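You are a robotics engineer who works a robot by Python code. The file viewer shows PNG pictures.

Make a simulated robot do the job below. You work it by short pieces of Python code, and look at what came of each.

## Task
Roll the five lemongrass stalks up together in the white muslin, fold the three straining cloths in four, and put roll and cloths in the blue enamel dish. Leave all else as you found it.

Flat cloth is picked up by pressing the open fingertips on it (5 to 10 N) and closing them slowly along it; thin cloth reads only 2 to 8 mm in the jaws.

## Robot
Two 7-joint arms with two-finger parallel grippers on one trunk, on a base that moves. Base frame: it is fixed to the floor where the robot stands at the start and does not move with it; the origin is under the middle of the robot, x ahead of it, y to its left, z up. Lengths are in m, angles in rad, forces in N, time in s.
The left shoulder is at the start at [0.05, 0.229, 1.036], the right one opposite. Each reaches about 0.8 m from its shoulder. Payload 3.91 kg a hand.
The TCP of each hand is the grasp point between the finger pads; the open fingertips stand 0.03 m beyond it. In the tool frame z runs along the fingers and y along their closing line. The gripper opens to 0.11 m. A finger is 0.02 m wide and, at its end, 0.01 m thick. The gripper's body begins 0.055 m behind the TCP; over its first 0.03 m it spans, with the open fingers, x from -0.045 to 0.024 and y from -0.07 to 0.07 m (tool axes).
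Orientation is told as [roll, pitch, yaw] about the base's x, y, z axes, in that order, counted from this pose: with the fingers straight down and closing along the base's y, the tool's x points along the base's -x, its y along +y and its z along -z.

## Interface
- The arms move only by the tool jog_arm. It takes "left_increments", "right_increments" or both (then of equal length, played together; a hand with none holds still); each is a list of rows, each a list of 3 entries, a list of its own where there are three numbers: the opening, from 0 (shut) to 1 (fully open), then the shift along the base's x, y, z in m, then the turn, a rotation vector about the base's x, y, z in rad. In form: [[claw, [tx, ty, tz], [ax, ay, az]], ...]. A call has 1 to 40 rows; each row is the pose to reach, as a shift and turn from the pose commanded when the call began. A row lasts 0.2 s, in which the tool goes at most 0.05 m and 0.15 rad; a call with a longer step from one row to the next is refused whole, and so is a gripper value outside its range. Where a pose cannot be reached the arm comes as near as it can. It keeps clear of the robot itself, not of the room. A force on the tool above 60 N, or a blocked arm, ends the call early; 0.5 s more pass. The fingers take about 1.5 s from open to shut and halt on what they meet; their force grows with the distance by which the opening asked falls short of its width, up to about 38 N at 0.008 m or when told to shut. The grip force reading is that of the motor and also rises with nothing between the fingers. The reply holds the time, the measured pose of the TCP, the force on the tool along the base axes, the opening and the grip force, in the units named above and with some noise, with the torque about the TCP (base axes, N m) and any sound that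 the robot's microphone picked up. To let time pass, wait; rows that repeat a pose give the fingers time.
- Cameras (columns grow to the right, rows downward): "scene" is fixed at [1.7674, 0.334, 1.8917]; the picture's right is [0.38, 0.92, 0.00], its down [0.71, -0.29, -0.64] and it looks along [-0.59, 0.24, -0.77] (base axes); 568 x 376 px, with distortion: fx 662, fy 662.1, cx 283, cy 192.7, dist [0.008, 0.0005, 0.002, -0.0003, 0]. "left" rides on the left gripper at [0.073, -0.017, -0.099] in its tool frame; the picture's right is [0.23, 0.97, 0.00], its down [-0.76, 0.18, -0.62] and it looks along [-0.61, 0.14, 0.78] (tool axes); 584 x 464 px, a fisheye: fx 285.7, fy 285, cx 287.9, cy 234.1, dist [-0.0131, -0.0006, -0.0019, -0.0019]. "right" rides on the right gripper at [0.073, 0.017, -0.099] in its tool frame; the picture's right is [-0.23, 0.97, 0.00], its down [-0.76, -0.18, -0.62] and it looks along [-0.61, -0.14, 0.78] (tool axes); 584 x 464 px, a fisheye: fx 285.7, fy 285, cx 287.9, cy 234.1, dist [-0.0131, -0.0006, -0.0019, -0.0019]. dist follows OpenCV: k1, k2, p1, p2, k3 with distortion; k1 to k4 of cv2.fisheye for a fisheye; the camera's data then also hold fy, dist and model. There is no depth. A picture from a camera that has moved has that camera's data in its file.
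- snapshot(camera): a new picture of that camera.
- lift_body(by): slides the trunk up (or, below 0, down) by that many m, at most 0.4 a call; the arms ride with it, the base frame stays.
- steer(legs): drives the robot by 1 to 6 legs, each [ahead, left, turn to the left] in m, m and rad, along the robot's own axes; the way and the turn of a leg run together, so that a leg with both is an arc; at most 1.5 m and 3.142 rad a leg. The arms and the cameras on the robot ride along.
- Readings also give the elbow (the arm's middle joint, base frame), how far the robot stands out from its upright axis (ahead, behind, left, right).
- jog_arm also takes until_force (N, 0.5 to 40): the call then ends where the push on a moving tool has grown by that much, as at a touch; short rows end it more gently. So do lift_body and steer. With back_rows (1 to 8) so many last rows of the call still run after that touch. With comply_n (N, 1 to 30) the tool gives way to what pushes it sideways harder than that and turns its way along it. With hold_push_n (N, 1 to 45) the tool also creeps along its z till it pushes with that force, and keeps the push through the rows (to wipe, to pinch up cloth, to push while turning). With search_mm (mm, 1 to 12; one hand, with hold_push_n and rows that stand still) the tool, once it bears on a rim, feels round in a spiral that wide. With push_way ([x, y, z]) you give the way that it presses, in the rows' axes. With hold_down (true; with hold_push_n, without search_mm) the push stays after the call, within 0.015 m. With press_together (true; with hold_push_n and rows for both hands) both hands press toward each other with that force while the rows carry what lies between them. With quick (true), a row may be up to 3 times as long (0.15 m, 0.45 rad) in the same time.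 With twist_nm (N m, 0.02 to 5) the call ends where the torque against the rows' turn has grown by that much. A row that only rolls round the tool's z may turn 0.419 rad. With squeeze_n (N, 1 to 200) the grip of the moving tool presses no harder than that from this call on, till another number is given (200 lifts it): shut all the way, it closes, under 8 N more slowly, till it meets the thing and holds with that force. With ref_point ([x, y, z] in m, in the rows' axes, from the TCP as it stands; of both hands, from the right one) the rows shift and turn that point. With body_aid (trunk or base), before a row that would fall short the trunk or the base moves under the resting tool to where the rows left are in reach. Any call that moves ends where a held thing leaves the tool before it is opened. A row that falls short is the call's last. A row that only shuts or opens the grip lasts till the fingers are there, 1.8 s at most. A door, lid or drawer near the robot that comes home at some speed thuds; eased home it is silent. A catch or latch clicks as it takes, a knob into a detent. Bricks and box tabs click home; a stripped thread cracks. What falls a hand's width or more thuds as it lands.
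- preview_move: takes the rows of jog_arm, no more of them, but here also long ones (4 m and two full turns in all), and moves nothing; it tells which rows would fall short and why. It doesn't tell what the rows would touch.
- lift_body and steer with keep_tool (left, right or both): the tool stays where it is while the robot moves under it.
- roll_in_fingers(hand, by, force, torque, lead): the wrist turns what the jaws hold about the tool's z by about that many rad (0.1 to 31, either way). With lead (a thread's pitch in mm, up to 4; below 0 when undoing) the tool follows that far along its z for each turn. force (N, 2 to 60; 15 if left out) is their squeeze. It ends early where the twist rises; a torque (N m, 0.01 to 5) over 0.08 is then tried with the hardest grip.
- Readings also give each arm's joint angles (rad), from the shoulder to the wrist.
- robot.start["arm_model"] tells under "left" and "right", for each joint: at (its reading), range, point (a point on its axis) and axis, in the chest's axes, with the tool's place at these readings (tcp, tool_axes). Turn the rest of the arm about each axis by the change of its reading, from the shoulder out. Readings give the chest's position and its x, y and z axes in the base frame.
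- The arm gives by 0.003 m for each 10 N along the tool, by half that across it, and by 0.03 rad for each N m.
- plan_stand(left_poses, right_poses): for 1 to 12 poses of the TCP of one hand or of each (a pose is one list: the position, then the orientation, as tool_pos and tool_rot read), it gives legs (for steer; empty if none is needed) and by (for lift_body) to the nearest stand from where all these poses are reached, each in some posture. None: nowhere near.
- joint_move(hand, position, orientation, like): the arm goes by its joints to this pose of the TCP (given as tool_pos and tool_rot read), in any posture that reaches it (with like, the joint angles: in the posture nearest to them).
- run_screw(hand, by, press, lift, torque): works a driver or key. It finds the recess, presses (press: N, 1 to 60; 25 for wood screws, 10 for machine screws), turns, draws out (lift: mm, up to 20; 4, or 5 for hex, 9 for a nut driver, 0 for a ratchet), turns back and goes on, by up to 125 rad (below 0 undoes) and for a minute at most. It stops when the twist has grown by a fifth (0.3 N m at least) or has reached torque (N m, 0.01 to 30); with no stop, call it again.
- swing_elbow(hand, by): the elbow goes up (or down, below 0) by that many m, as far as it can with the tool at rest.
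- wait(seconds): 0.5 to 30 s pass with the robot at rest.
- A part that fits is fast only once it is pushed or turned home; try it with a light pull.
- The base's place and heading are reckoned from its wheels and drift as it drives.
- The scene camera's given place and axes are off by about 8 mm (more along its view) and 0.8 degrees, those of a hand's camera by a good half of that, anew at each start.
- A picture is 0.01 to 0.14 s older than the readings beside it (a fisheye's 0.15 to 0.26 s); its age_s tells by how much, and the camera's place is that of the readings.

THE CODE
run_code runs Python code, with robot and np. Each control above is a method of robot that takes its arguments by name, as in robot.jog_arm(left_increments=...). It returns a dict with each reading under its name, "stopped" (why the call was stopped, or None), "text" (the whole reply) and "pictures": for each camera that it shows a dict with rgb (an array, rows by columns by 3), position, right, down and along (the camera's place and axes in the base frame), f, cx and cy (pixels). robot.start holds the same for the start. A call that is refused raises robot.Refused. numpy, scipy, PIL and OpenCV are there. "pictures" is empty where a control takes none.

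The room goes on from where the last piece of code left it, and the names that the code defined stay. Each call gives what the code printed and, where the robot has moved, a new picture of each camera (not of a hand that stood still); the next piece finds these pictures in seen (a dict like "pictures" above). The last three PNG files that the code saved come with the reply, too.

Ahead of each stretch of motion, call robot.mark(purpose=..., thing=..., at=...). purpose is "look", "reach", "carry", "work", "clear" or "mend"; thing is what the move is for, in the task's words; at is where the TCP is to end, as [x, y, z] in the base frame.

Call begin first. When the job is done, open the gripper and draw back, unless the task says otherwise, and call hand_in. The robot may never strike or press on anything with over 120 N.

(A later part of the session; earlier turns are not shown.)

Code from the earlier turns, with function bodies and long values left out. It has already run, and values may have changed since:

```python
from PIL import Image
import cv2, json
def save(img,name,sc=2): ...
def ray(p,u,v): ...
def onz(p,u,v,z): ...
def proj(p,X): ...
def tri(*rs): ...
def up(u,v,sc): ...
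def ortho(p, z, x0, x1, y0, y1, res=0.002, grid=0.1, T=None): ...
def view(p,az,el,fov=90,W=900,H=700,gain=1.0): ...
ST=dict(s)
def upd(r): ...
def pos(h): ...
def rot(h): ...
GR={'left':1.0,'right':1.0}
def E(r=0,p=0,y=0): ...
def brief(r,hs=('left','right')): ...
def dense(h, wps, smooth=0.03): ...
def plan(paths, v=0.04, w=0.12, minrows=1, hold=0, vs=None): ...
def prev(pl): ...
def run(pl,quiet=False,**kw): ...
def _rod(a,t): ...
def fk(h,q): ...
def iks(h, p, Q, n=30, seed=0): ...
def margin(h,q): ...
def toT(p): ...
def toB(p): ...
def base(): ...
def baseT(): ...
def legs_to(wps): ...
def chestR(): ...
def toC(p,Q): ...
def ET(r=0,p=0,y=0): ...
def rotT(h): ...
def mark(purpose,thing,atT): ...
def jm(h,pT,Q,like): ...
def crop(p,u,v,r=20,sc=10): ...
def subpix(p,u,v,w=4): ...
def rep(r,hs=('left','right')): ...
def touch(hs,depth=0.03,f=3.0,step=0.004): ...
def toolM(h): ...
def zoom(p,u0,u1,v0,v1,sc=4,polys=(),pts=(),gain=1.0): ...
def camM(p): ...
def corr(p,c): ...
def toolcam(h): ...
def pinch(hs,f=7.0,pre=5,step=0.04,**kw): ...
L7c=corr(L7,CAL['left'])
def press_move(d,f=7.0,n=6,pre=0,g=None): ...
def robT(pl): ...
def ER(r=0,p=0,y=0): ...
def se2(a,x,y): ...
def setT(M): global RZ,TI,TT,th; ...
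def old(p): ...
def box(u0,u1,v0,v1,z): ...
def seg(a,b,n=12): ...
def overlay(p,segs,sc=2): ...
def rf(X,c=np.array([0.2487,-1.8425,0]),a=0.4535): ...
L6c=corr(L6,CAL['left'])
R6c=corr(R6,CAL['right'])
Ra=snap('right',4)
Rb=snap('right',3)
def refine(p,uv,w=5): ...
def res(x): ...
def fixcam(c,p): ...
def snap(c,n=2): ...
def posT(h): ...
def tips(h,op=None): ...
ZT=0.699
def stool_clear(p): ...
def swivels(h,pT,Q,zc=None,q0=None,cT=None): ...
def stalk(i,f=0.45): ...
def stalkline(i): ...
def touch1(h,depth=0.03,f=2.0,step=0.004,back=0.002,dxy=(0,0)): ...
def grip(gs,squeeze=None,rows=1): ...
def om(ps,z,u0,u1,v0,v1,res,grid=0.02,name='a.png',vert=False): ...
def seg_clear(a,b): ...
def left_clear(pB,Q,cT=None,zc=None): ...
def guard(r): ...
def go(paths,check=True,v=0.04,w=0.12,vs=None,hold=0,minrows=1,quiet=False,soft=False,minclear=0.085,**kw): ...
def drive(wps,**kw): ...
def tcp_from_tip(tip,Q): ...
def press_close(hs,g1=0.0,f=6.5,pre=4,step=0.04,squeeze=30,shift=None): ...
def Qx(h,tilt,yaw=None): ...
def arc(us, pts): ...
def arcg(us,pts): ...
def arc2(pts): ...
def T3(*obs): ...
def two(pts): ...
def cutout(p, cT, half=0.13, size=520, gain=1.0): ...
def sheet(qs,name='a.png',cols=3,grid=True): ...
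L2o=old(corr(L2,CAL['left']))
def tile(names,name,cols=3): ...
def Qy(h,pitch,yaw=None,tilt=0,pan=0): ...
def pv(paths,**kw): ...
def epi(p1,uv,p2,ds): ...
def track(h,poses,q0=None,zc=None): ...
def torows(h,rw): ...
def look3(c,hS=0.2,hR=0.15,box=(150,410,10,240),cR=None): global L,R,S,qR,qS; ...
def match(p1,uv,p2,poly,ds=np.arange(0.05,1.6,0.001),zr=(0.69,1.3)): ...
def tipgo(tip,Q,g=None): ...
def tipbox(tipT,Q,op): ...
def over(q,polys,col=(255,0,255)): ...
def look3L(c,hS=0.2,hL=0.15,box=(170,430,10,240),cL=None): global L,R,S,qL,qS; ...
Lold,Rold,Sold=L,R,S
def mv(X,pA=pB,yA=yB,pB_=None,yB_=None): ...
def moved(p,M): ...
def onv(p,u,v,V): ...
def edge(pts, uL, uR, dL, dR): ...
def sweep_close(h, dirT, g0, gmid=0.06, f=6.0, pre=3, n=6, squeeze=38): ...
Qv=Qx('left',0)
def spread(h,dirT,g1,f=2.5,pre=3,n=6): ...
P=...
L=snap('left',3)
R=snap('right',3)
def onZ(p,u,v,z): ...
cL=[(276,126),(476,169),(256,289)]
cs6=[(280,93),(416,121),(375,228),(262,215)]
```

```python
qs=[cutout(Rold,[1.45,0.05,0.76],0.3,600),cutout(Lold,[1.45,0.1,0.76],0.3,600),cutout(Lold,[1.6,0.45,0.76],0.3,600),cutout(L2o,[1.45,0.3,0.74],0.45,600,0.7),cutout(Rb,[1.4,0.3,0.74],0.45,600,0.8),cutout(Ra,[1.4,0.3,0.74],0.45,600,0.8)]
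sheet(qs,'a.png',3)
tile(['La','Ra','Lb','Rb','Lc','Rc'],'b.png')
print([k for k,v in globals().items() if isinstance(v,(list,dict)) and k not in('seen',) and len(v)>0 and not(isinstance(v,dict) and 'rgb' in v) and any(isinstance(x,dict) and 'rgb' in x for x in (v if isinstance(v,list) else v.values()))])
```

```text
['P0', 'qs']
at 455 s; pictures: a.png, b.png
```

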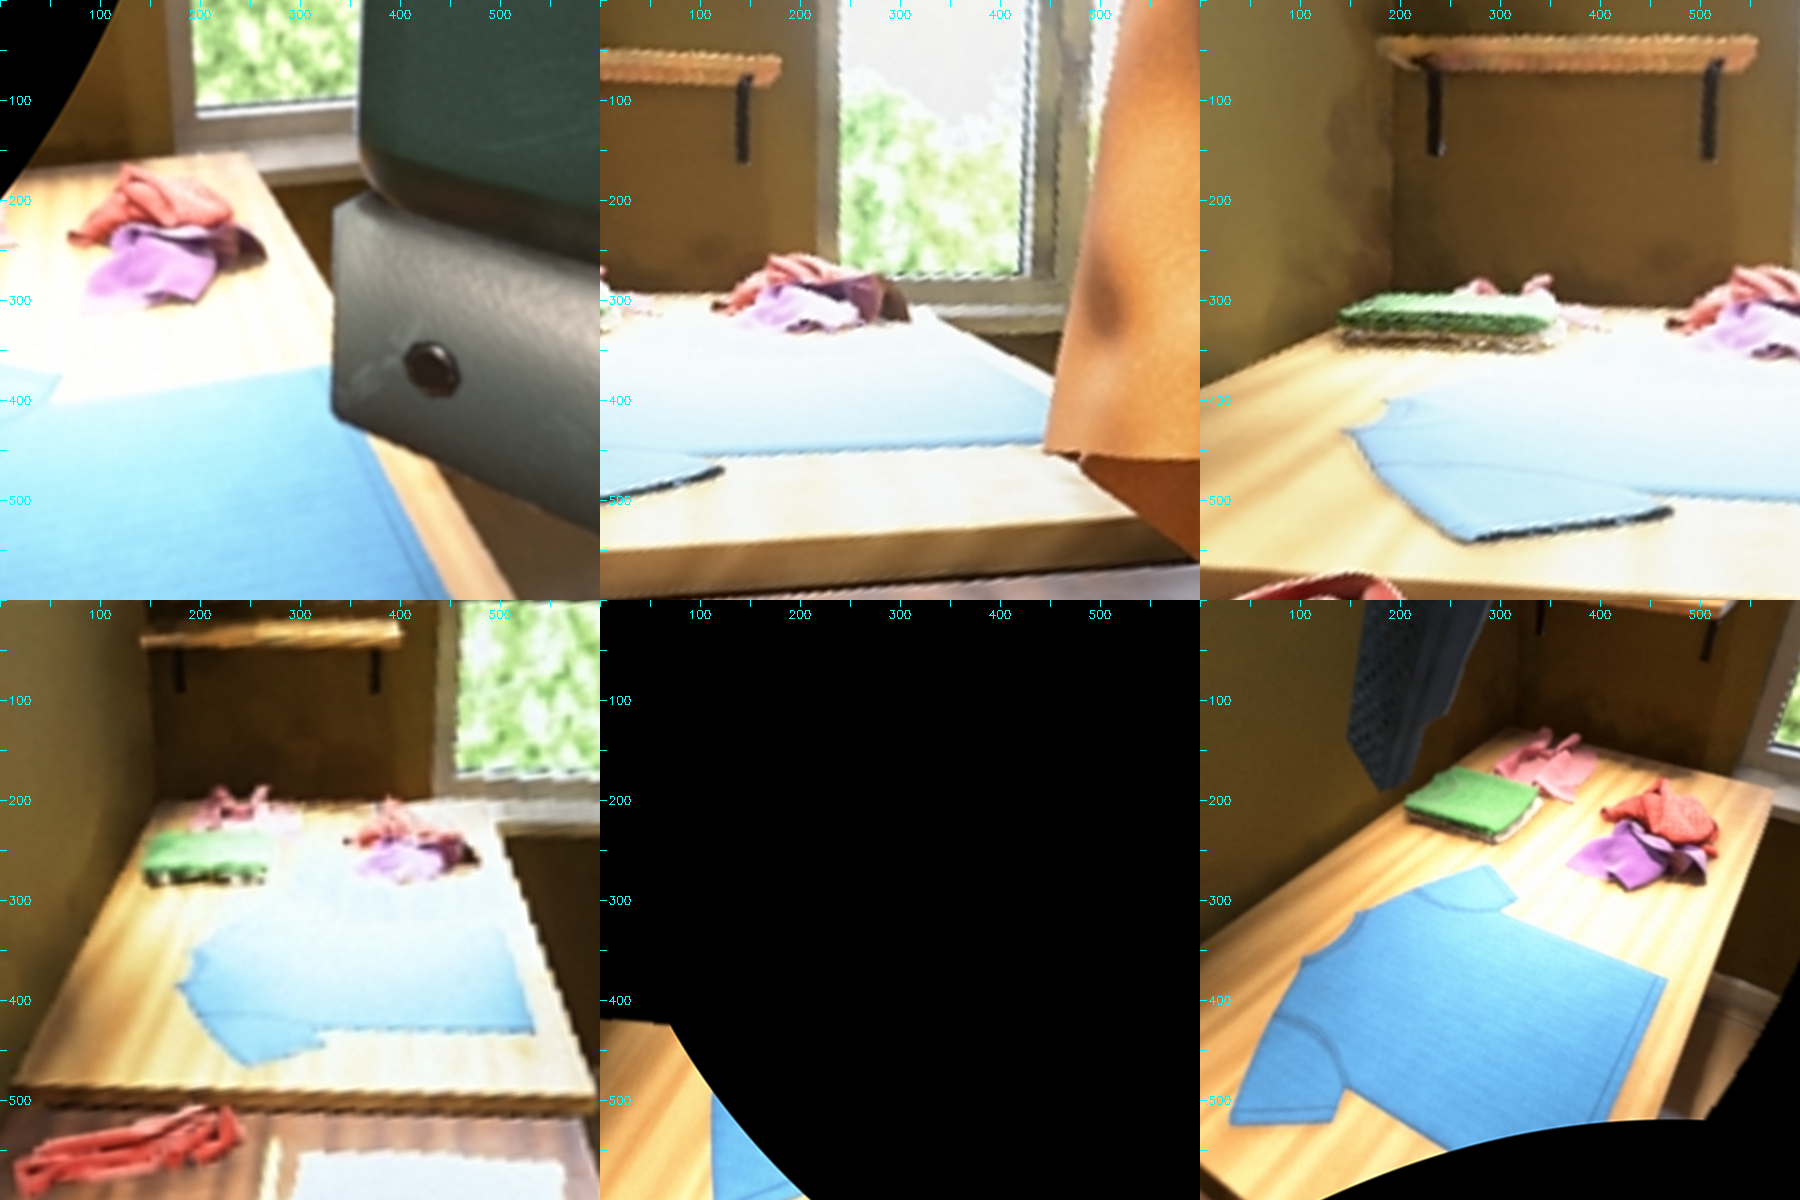

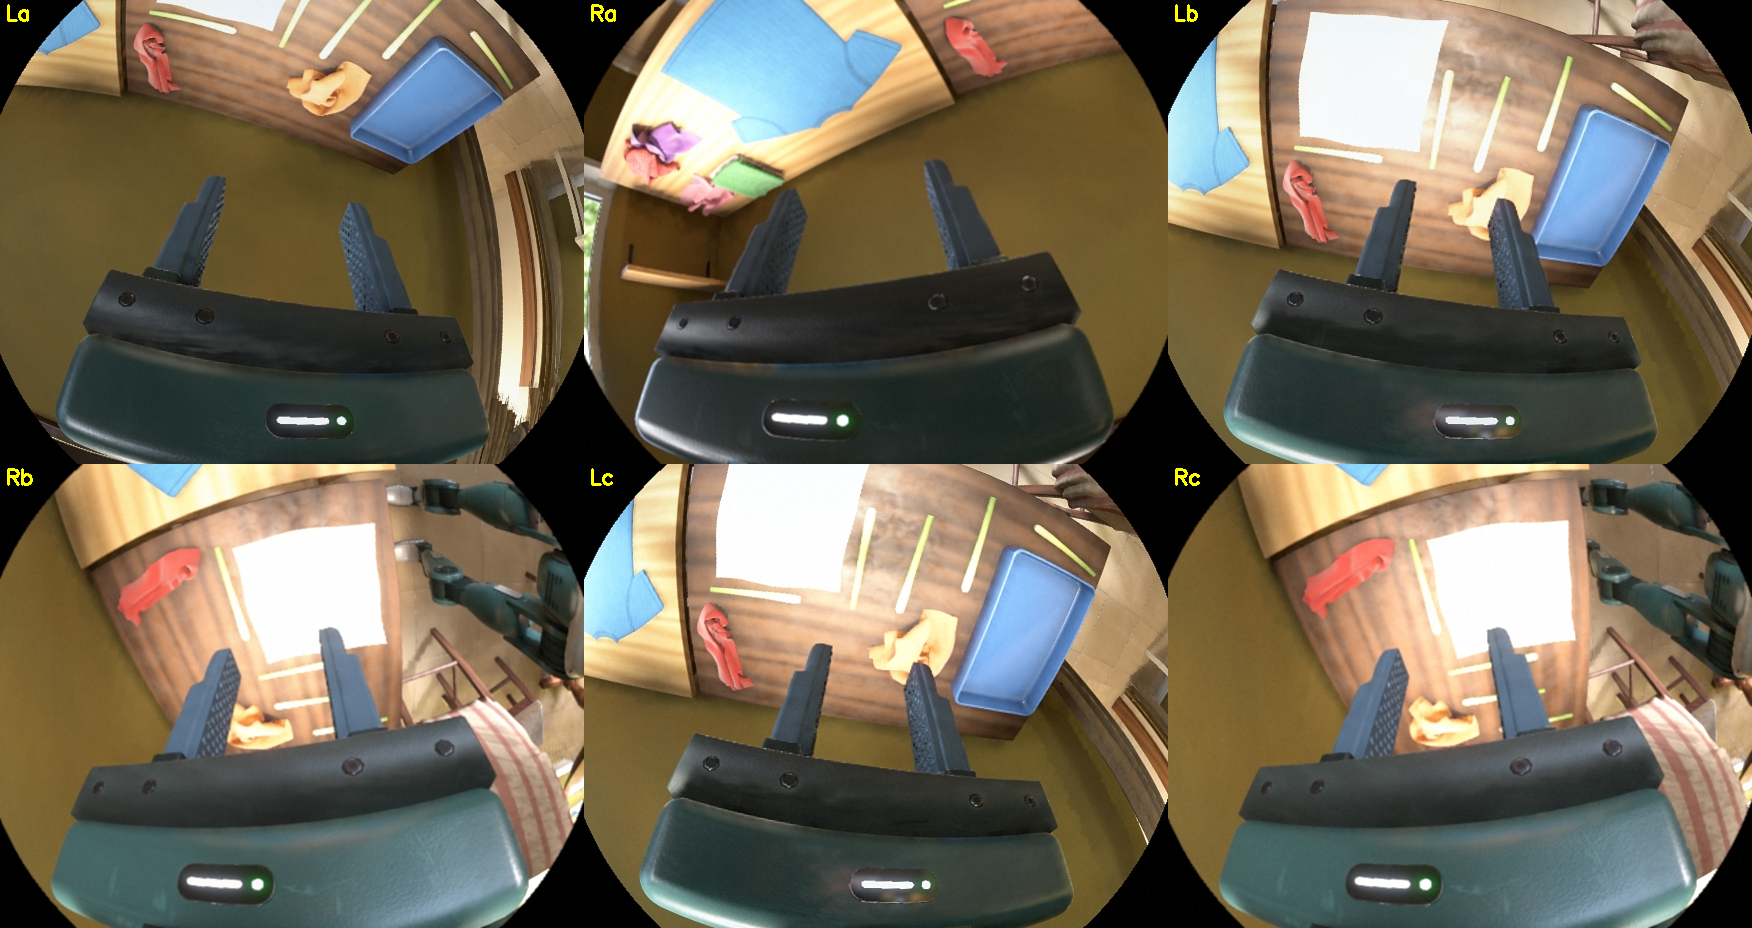

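```python
Q3=Qy('right',-4,270)
mark('reach','straining cloth (red): short side',[0.628,0.157,0.731])
P={'right':[tipgo([0.76,0.17,ZT+0.085],Qy('right',-2,228),0.27),tipgo([0.645,0.158,ZT+0.055],Q3,0.33),tipgo([0.63,0.157,ZT+0.035],Q3,0.33)],
   'left':[tipgo([0.53,0.23,ZT+0.13],Qv,0.25),tipgo([0.45,0.26,ZT+0.17],Qv,0.3),tipgo([0.445,0.26,ZT+0.17],Qv,0.3)]}
pv(P,v=0.035,w=0.13)
r=go(P,v=0.035,w=0.13,hold=1)
R=snap('right',4)
om([R],ZT+0.003,0.56,0.72,0.06,0.24,0.00025,0.01,'a.png')
```

```text
14 rows; clear 0.1392692710247546 | every row is in reach
t=458.3 stopped=None
  right [0.6275 0.1558 0.7632] [  4.1  -0.3 -89.7] F [0.3, 0.2, 0.2] open 0.0364 gf 0.2
  left [0.4448 0.2606 0.8984] [ 0.   0.  -0.1] F [0.1, -0.1, -1.0] open 0.0336 gf 0.1
  # stops so far: 2
  elbows [ 0.3023 -0.0037  1.0989] [0.8899 0.0566 1.0341]
at 458 s; pictures: scene, right, left, a.png
```

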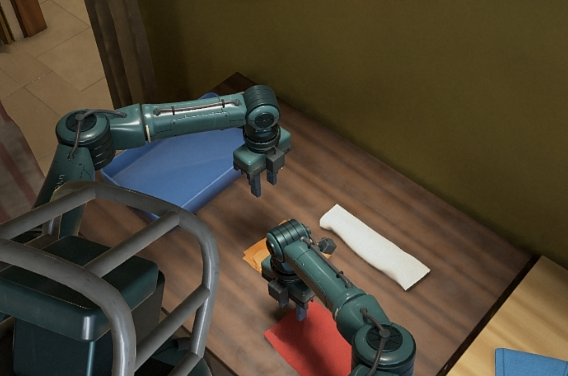

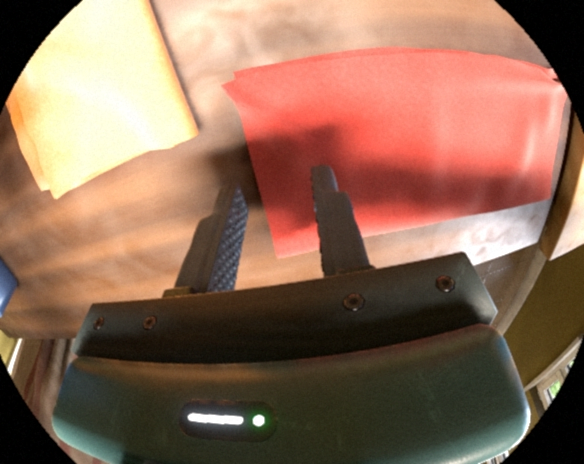

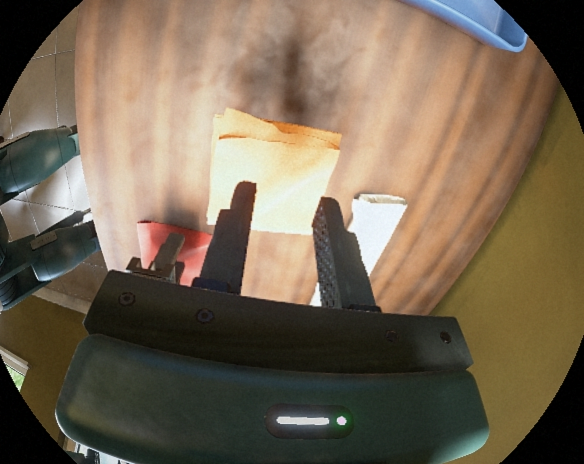

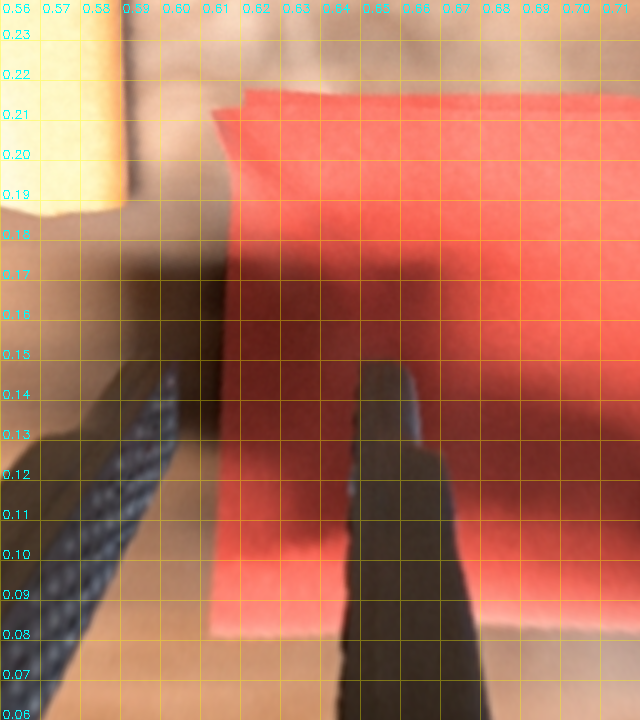

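```python
r=go({'right':[tipgo([0.631,0.157,ZT+0.0045],Q3,0.33)]},v=0.012)
r=sweep_close('right',(1,0),0.33,pre=2)
mark('work','straining cloth (red): second fold',[0.875,0.15,0.74])
r=go({'right':[tipgo([0.65,0.157,ZT+0.025],Qy('right',-3,270)),tipgo([0.668,0.156,ZT+0.055],Qy('right',0,270))]},v=0.014)
R=snap('right',3); S=snap('scene',3)
Image.fromarray(zoom(R,130,480,20,320,3,gain=1.0)).save('a.png')
```

```text
t=459.4 stopped=None
  right [0.629  0.1574 0.7334] [  3.8   0.1 -90.3] F [-0.3, -0.1, 0.4] open 0.0364 gf 0.0
  # stops so far: 2
  elbows [ 0.3023 -0.0037  1.0989] [0.886  0.0495 1.0169]
t=466.2 stopped=None
  right [0.6426 0.1577 0.7318] [  3.4   0.2 -90.1] F [-1.0, -1.1, 6.7] open 0.0062 gf 5.1
  # stops so far: 2
t=467.9 stopped=None
  right [0.6696 0.1561 0.7816] [  0.4  -0.2 -90.2] F [0.1, -0.6, -0.1] open 0.0028 gf 38.2
  # stops so far: 2
  elbows [ 0.3023 -0.0037  1.0989] [0.9515 0.0666 1.0409]
at 468 s; pictures: scene, right, a.png
```

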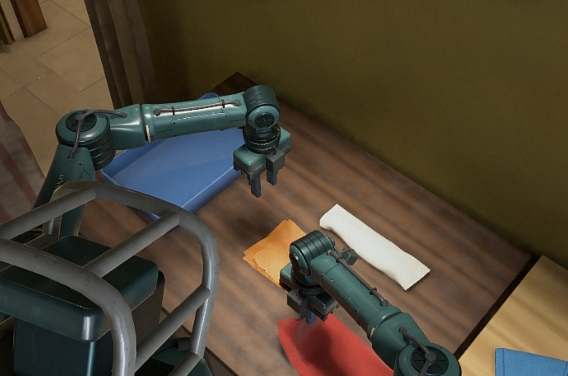

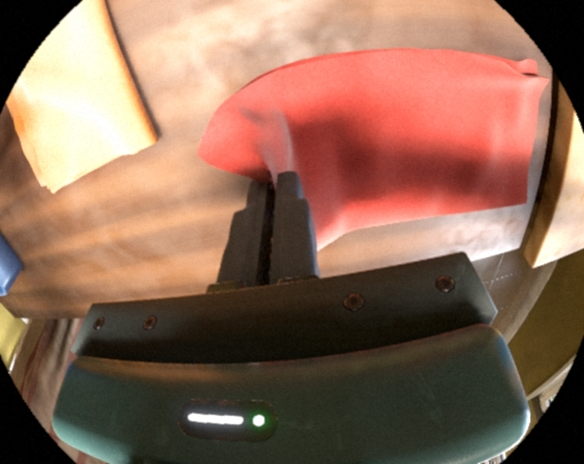

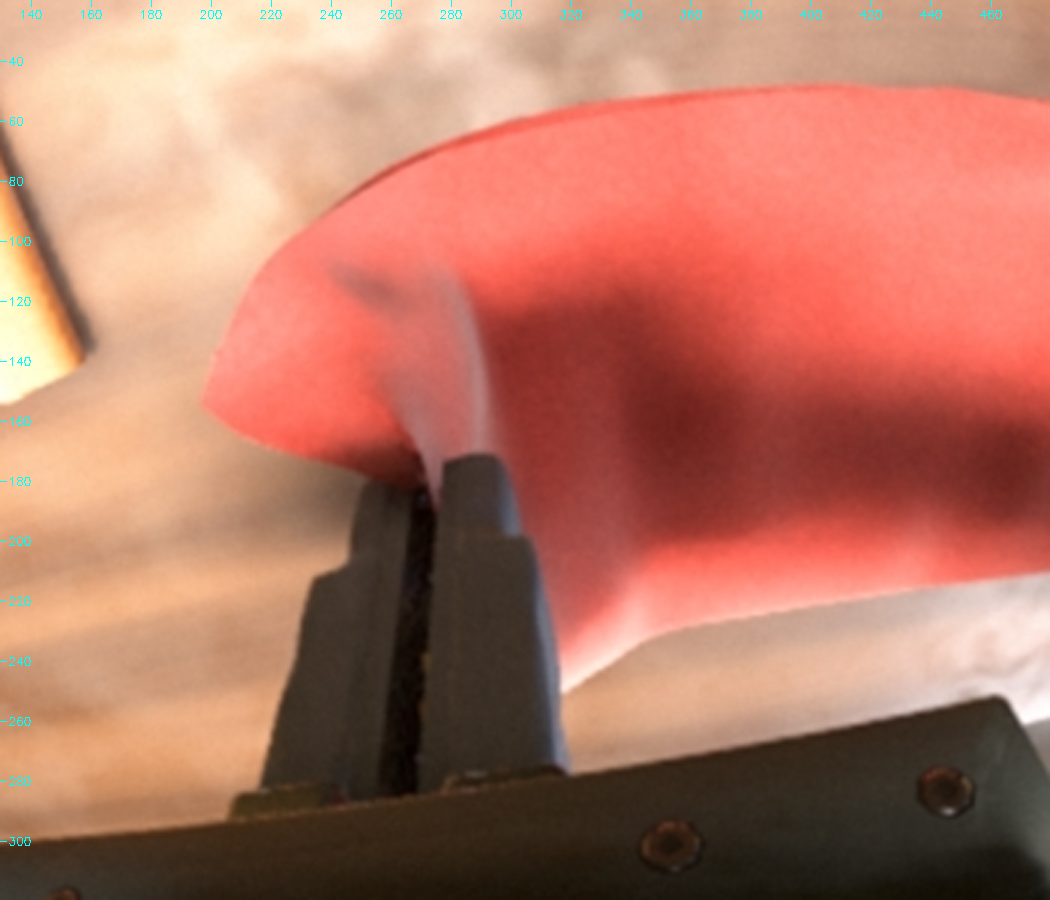

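```python
P={'right':[tipgo([u,v,ZT+z],Qy('right',p,270)) for u,v,z,p in ((0.71,0.155,0.087,4),(0.757,0.153,0.097,11),(0.805,0.152,0.08,19),(0.838,0.151,0.05,25),(0.855,0.150,0.022,28))]}
pv(P,v=0.022)
r=go(P,v=0.022,hold=1)
R=snap('right',3); L=snap('left',3)
Image.fromarray(zoom(R,80,460,20,320,3,gain=1.0)).save('a.png')
```

```text
13 rows; clear None | every row is in reach
t=471.0 stopped=None
  right [0.869  0.1498 0.7476] [-28.2   0.1 -90. ] F [0.1, -0.3, 0.5] open 0.0028 gf 37.5
  # stops so far: 2
  elbows [ 0.3023 -0.0037  1.0989] [ 1.181  -0.0334  1.016 ]
at 471 s; pictures: scene, right, a.png
```

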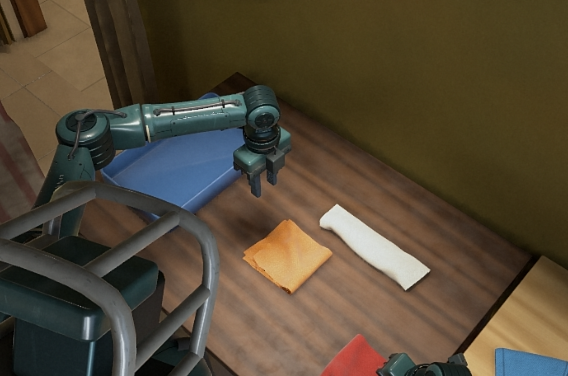

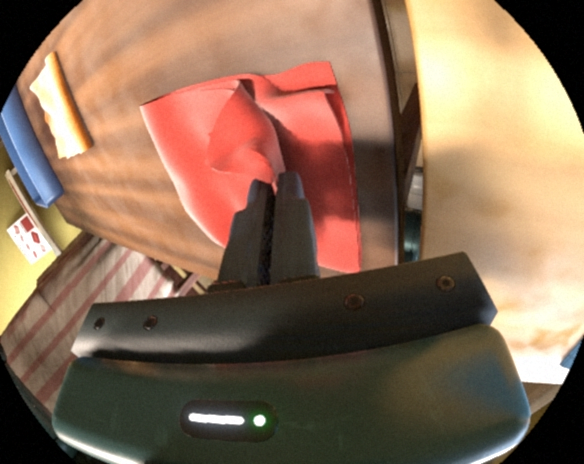

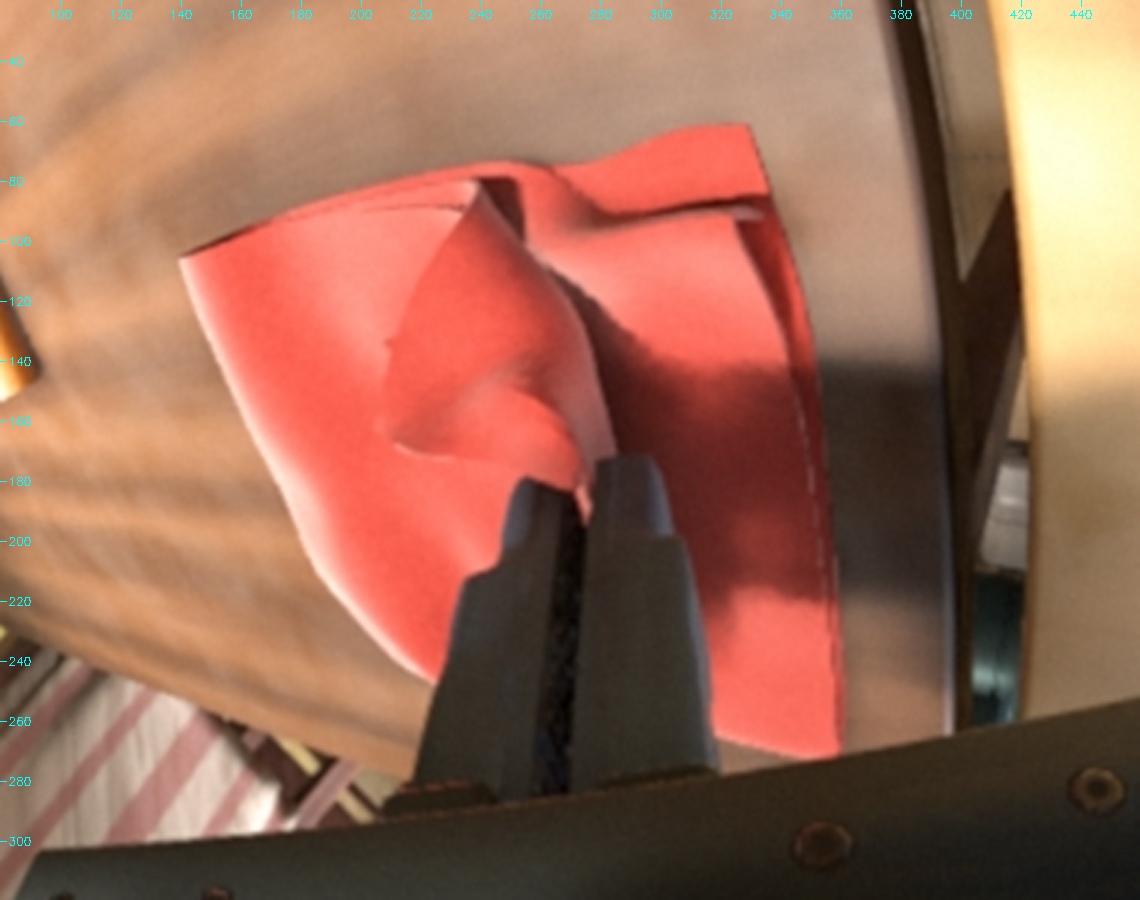

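```python
import inspect
S=snap('scene',4); R=snap('right',2); L=snap('left',2)
Image.fromarray(np.hstack([cv2.resize(L['rgb'],None,fx=1.5,fy=1.5),cv2.resize(R['rgb'],None,fx=1.5,fy=1.5)])).save('a.png')
Image.fromarray(cv2.resize(S['rgb'],None,fx=2.5,fy=2.5,interpolation=cv2.INTER_CUBIC)).save('b.png')
om([S,R],ZT+0.003,0.68,0.95,0.02,0.28,0.0004,0.02,'c.png')
print(posT('right'),rotT('right'),GR,ST['right_opening'])
```

```text
[0.869  0.1498 0.7476] [-28.1895   0.1146 -89.9762] {'left': 0.3, 'right': 0.0} 0.0028
at 471 s; pictures: a.png, b.png, c.png
```

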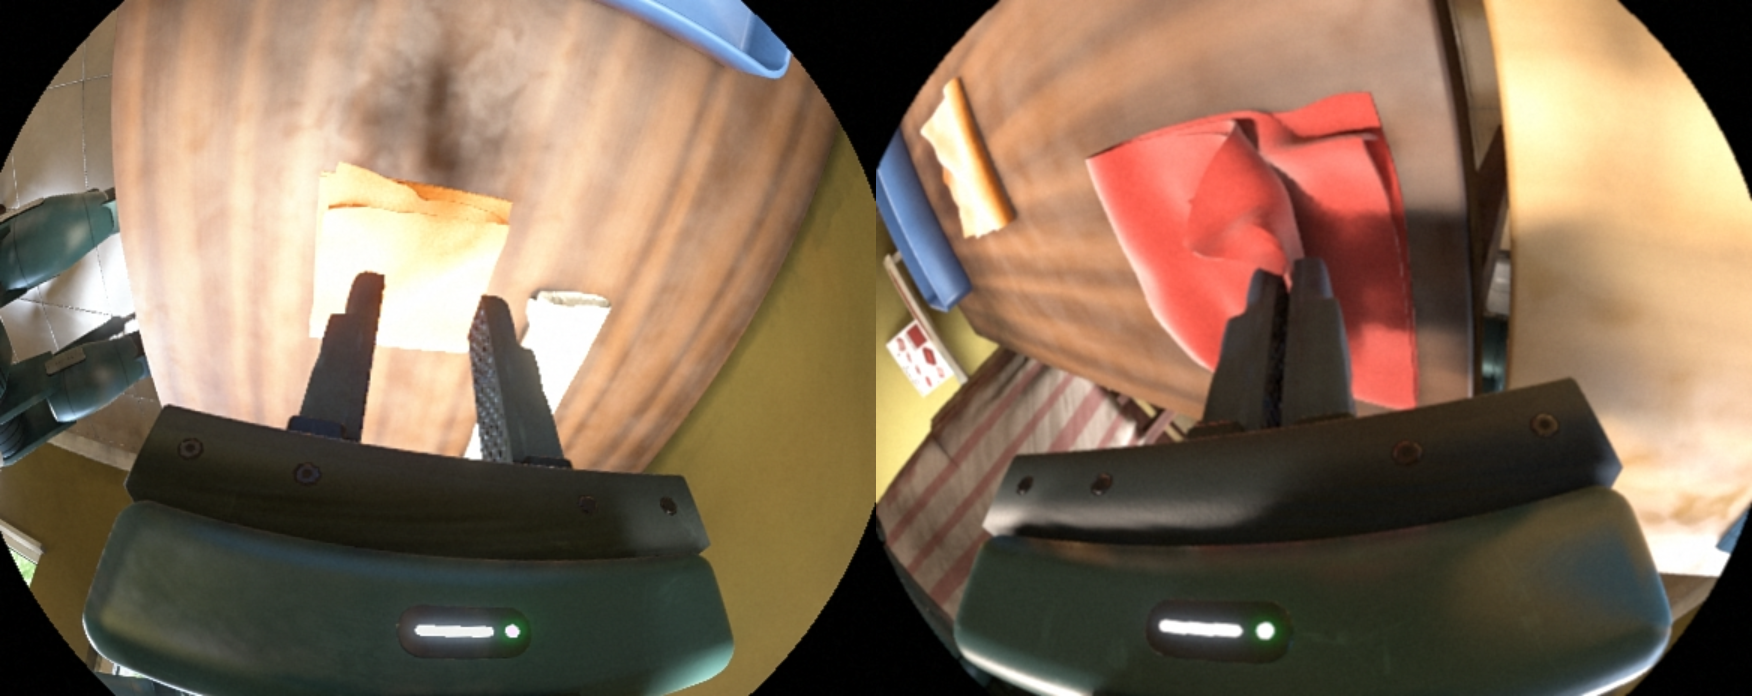

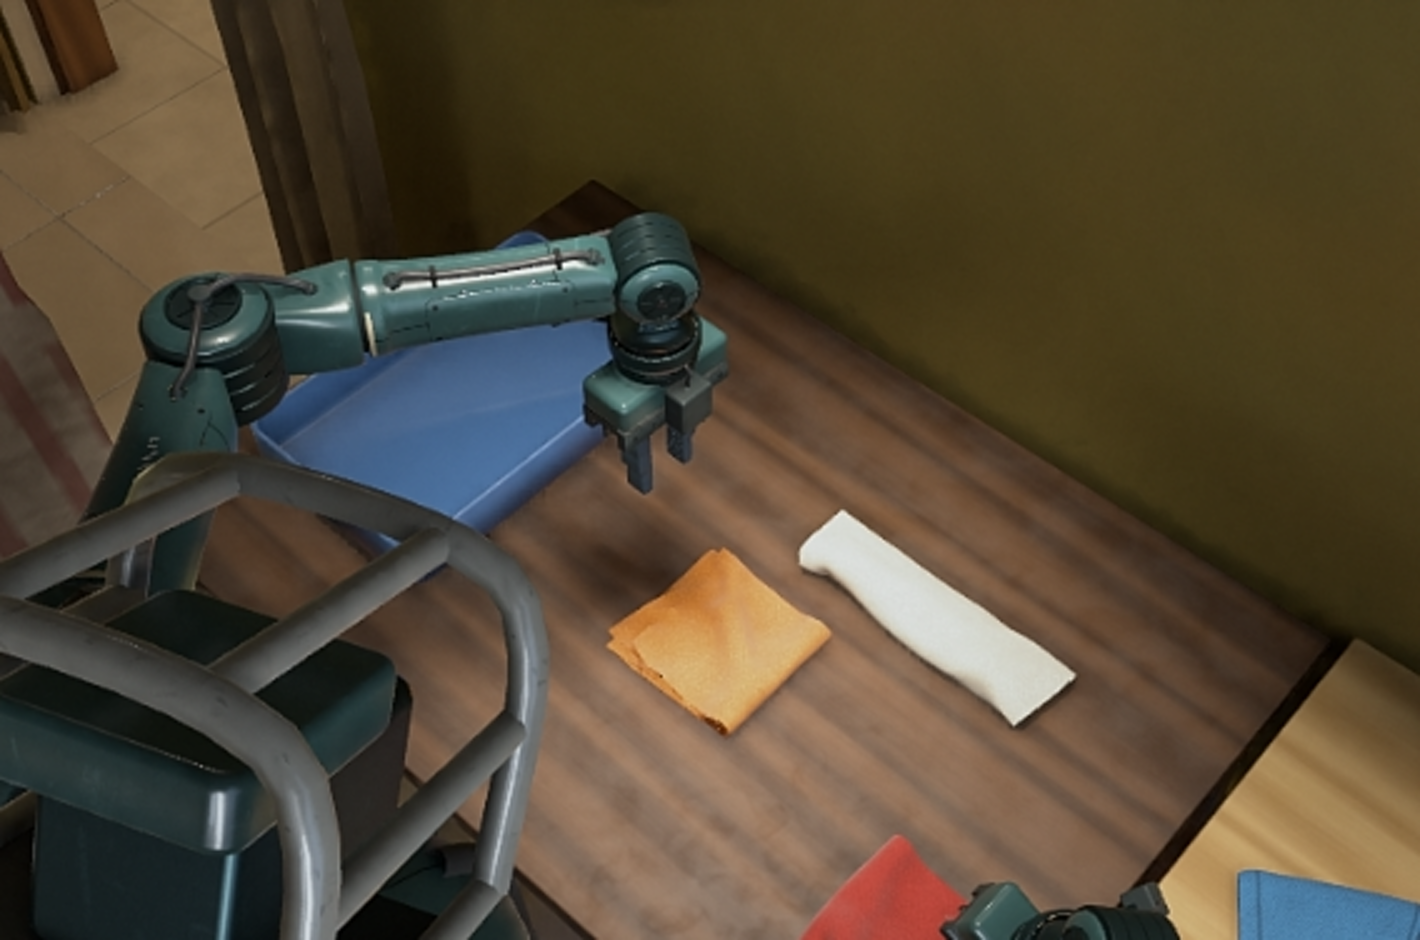

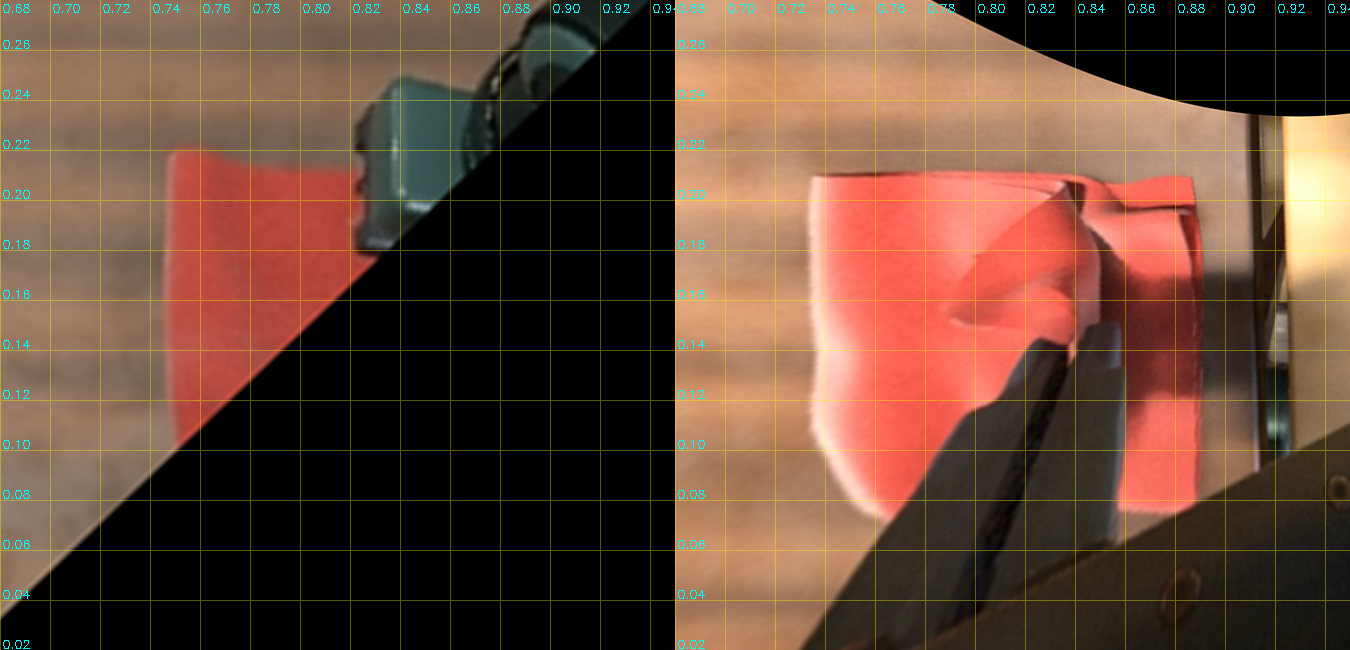

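```python
mark('clear','red straining cloth',(0.84,0.15,0.86))
Q=lambda p:Qy('right',p,270)
path=[tipgo((0.857,0.150,ZT+0.020),Q(26),0.16),tipgo((0.868,0.152,ZT+0.016),Q(14),0.16),tipgo((0.882,0.155,ZT+0.018),Q(2),0.16),tipgo((0.884,0.155,ZT+0.06),Q(0),0.16),tipgo((0.84,0.15,ZT+0.13),Q(0),0.16)]
pv({'right':path},v=0.02,w=0.08)
r=go({'right':path},v=0.02,w=0.08)
S=snap('scene',3); R=snap('right',2)
om([S,R],ZT+0.003,0.68,0.95,0.02,0.28,0.0004,0.02,'c.png')
```

```text
13 rows; clear None | every row is in reach
t=474.0 stopped=None
  right [0.8405 0.1501 0.8591] [  0.    0.  -90.2] F [0.1, 0.1, 0.0] open 0.0179 gf 0.2
  # stops so far: 2
  elbows [ 0.3023 -0.0037  1.0989] [1.1197 0.0332 1.0889]
at 474 s; pictures: scene, right, c.png
```

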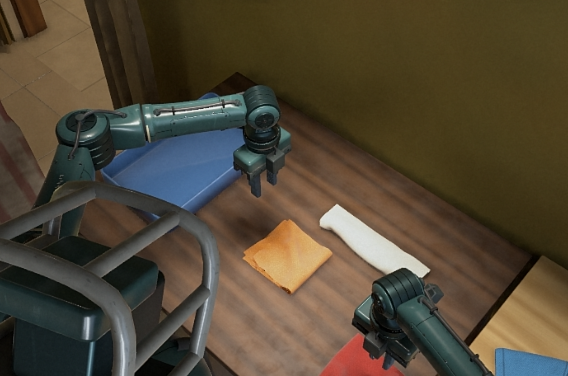

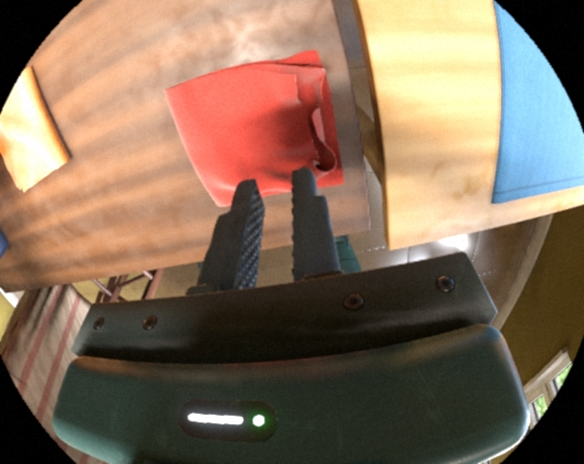

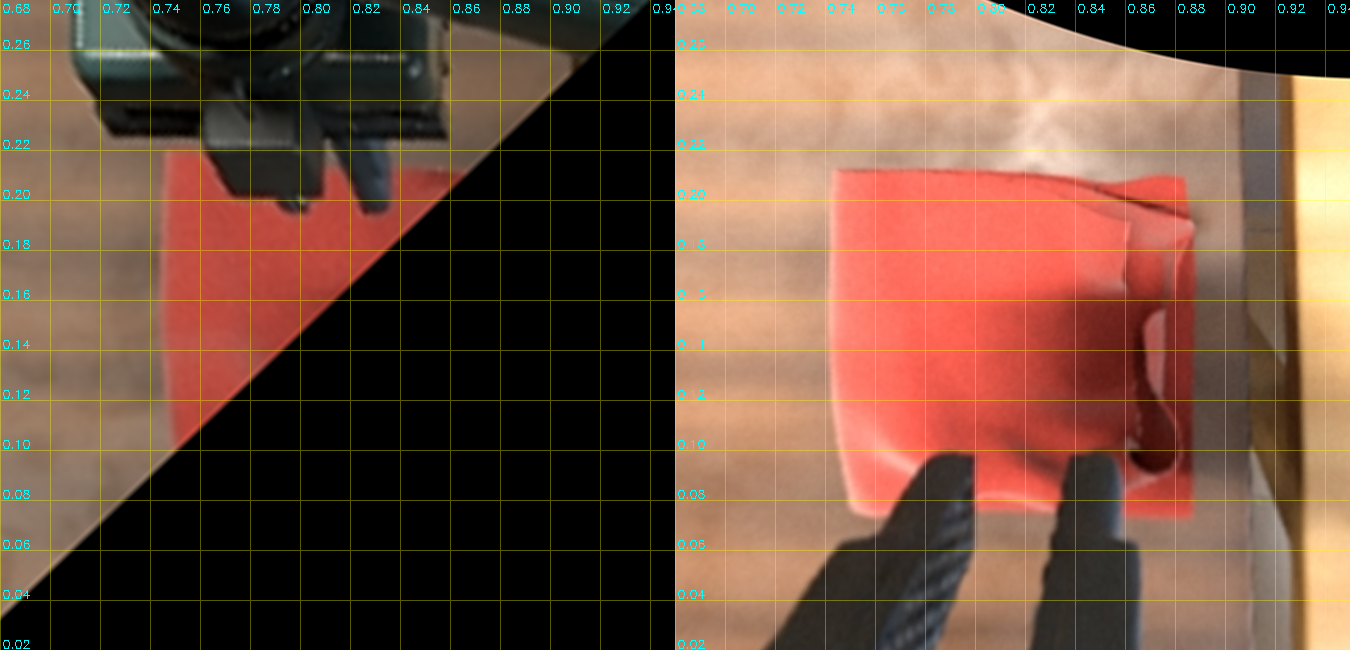

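```python
R=snap('right',6)
Image.fromarray(zoom(R,150,370,35,225,sc=6)).save('a.png')
om([R],ZT+0.008,0.72,0.92,0.05,0.23,0.0002,0.02,'c.png')
```

```text
at 474 s; pictures: a.png, c.png
```

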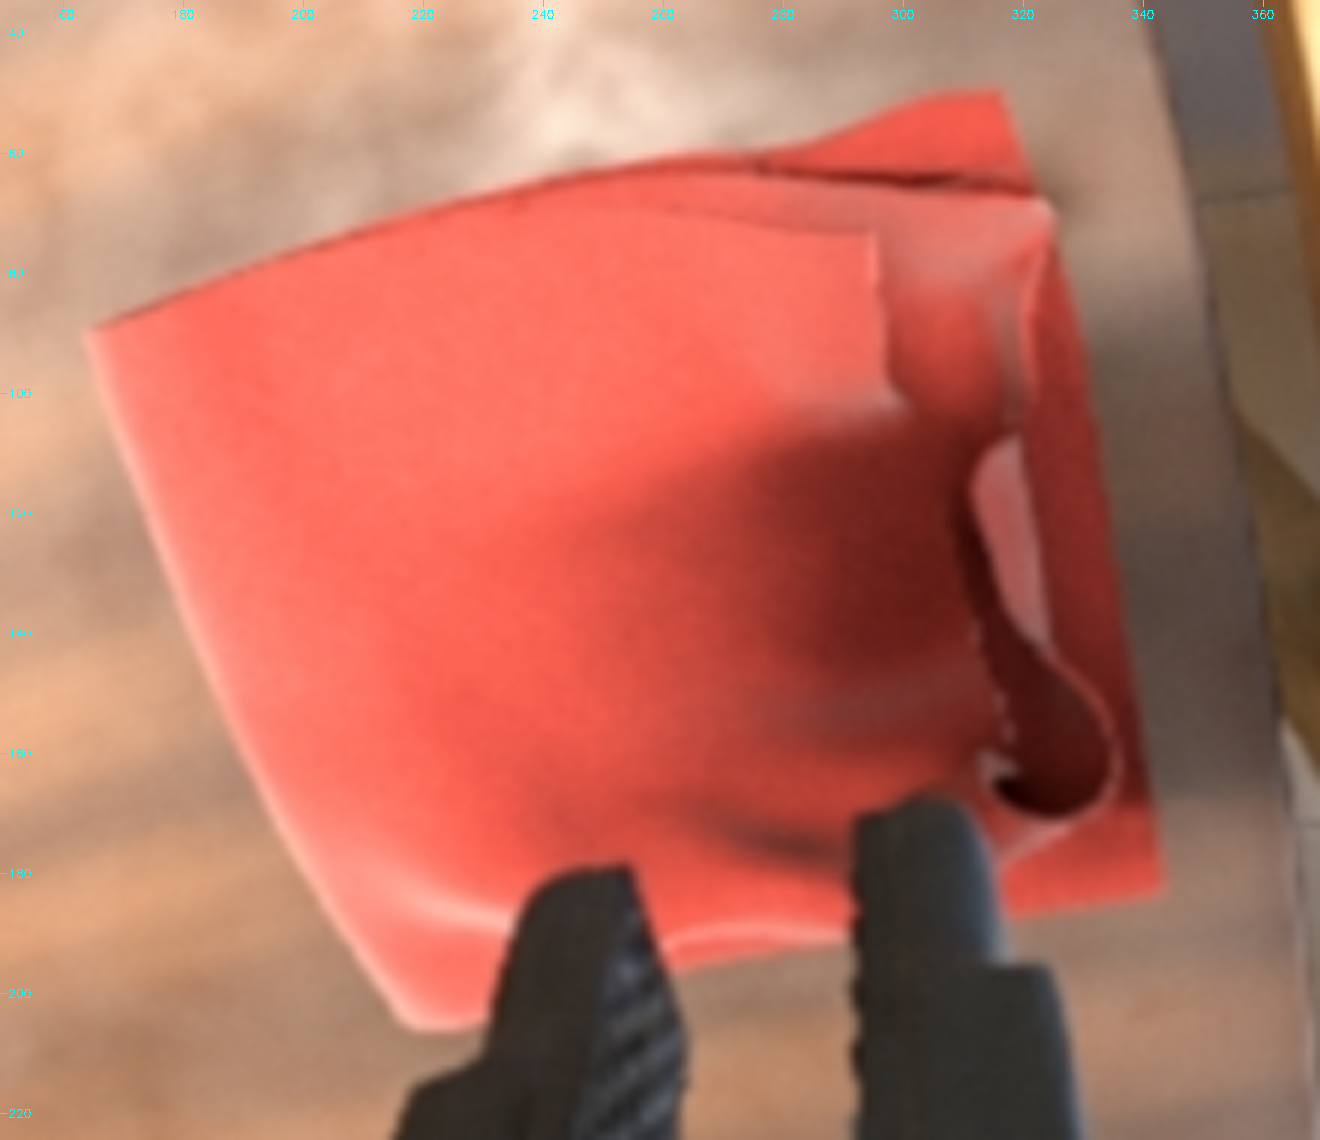

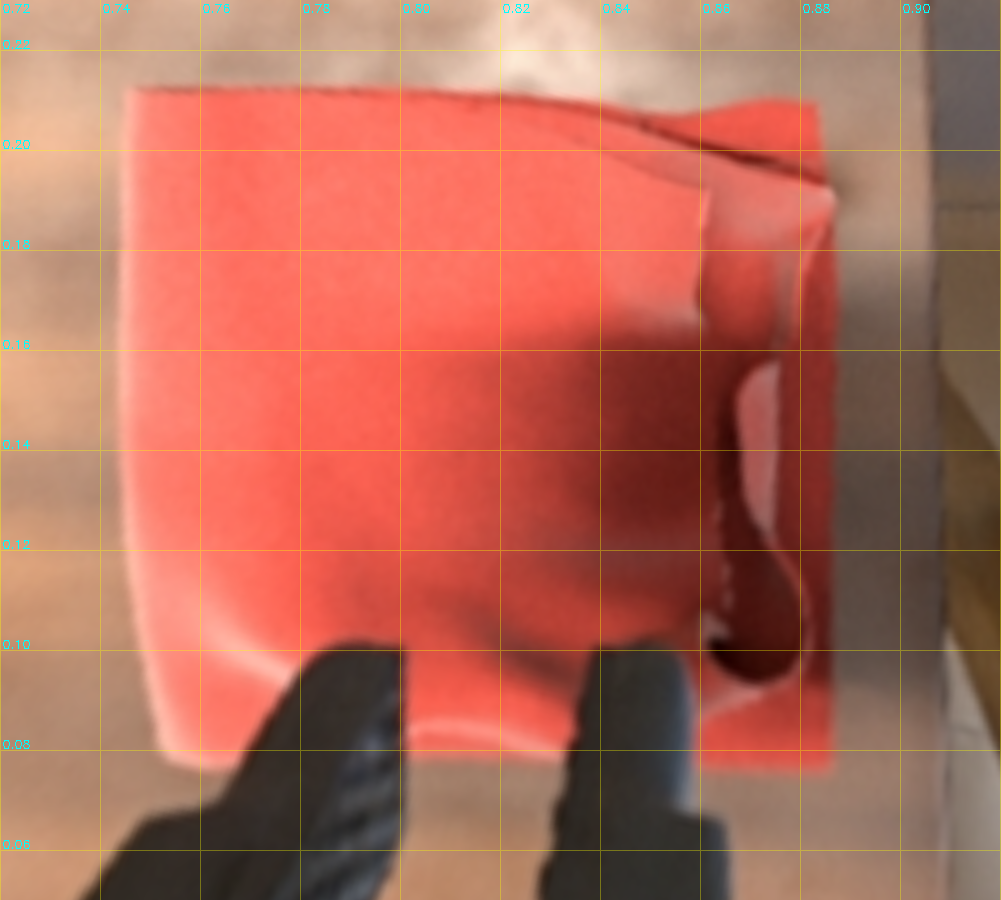

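```python
mark('work','red straining cloth',(0.85,0.118,0.733))
Q0=Qy('right',0,270)
r=go({'right':[((0.826,0.120,0.775),Q0,0.02),((0.824,0.118,0.739),Q0,0.02)]},v=0.035)
r=spread('right',(1,0),0.48,f=2.5,pre=3,n=6)
R=snap('right',3)
Image.fromarray(zoom(R,100,500,0,330,sc=3)).save('a.png')
```

```text
t=476.0 stopped=None
  right [0.8236 0.1174 0.7384] [  0.2  -0.2 -89.6] F [-0.2, -0.2, 0.3] open 0.0 gf 7.0
  # stops so far: 2
  elbows [ 0.3023 -0.0037  1.0989] [1.099  0.0307 1.0242]
t=478.3 stopped=None
  right [0.8486 0.1179 0.7335] [  0.    0.1 -89.8] F [-0.8, -0.9, 3.3] open 0.0524 gf 0.0
  # stops so far: 2
at 478 s; pictures: scene, right, a.png
```

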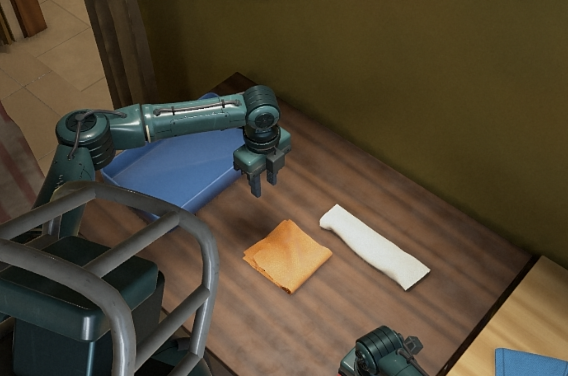

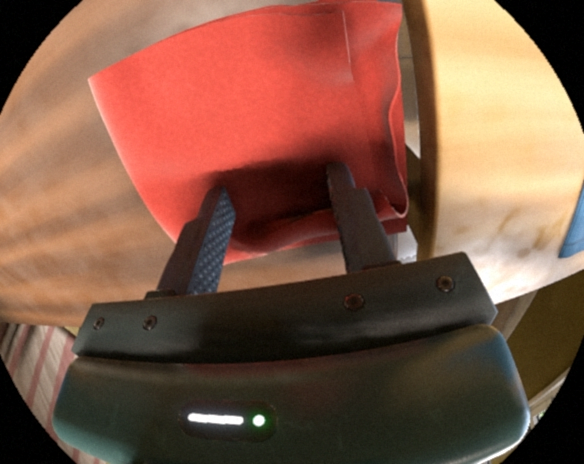

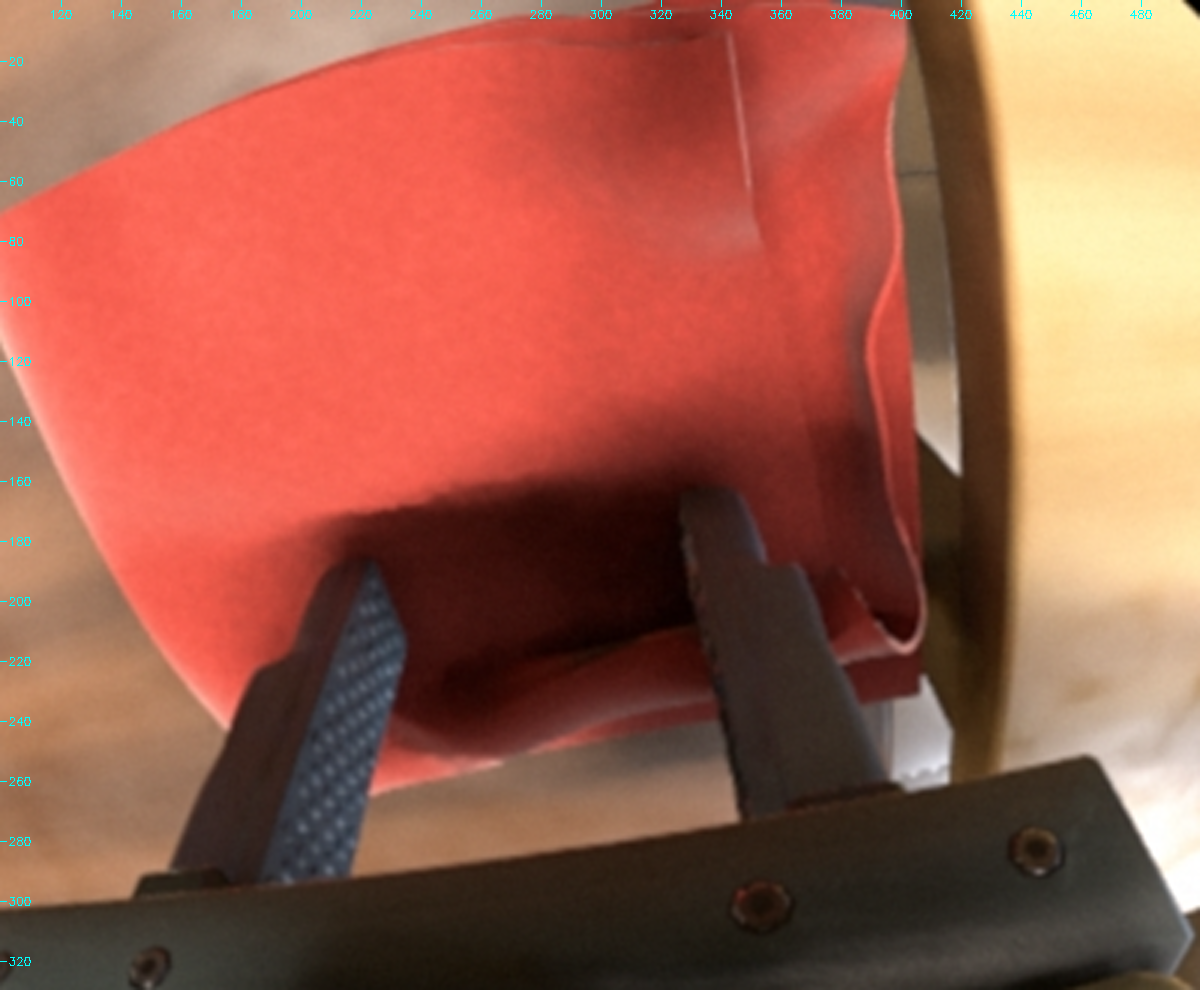

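```python
S=snap('scene',3); R=snap('right',4)
om([S,R],ZT+0.005,0.70,0.97,0.02,0.28,0.0004,0.02,'c.png')
```

```text
at 478 s; pictures: c.png
```

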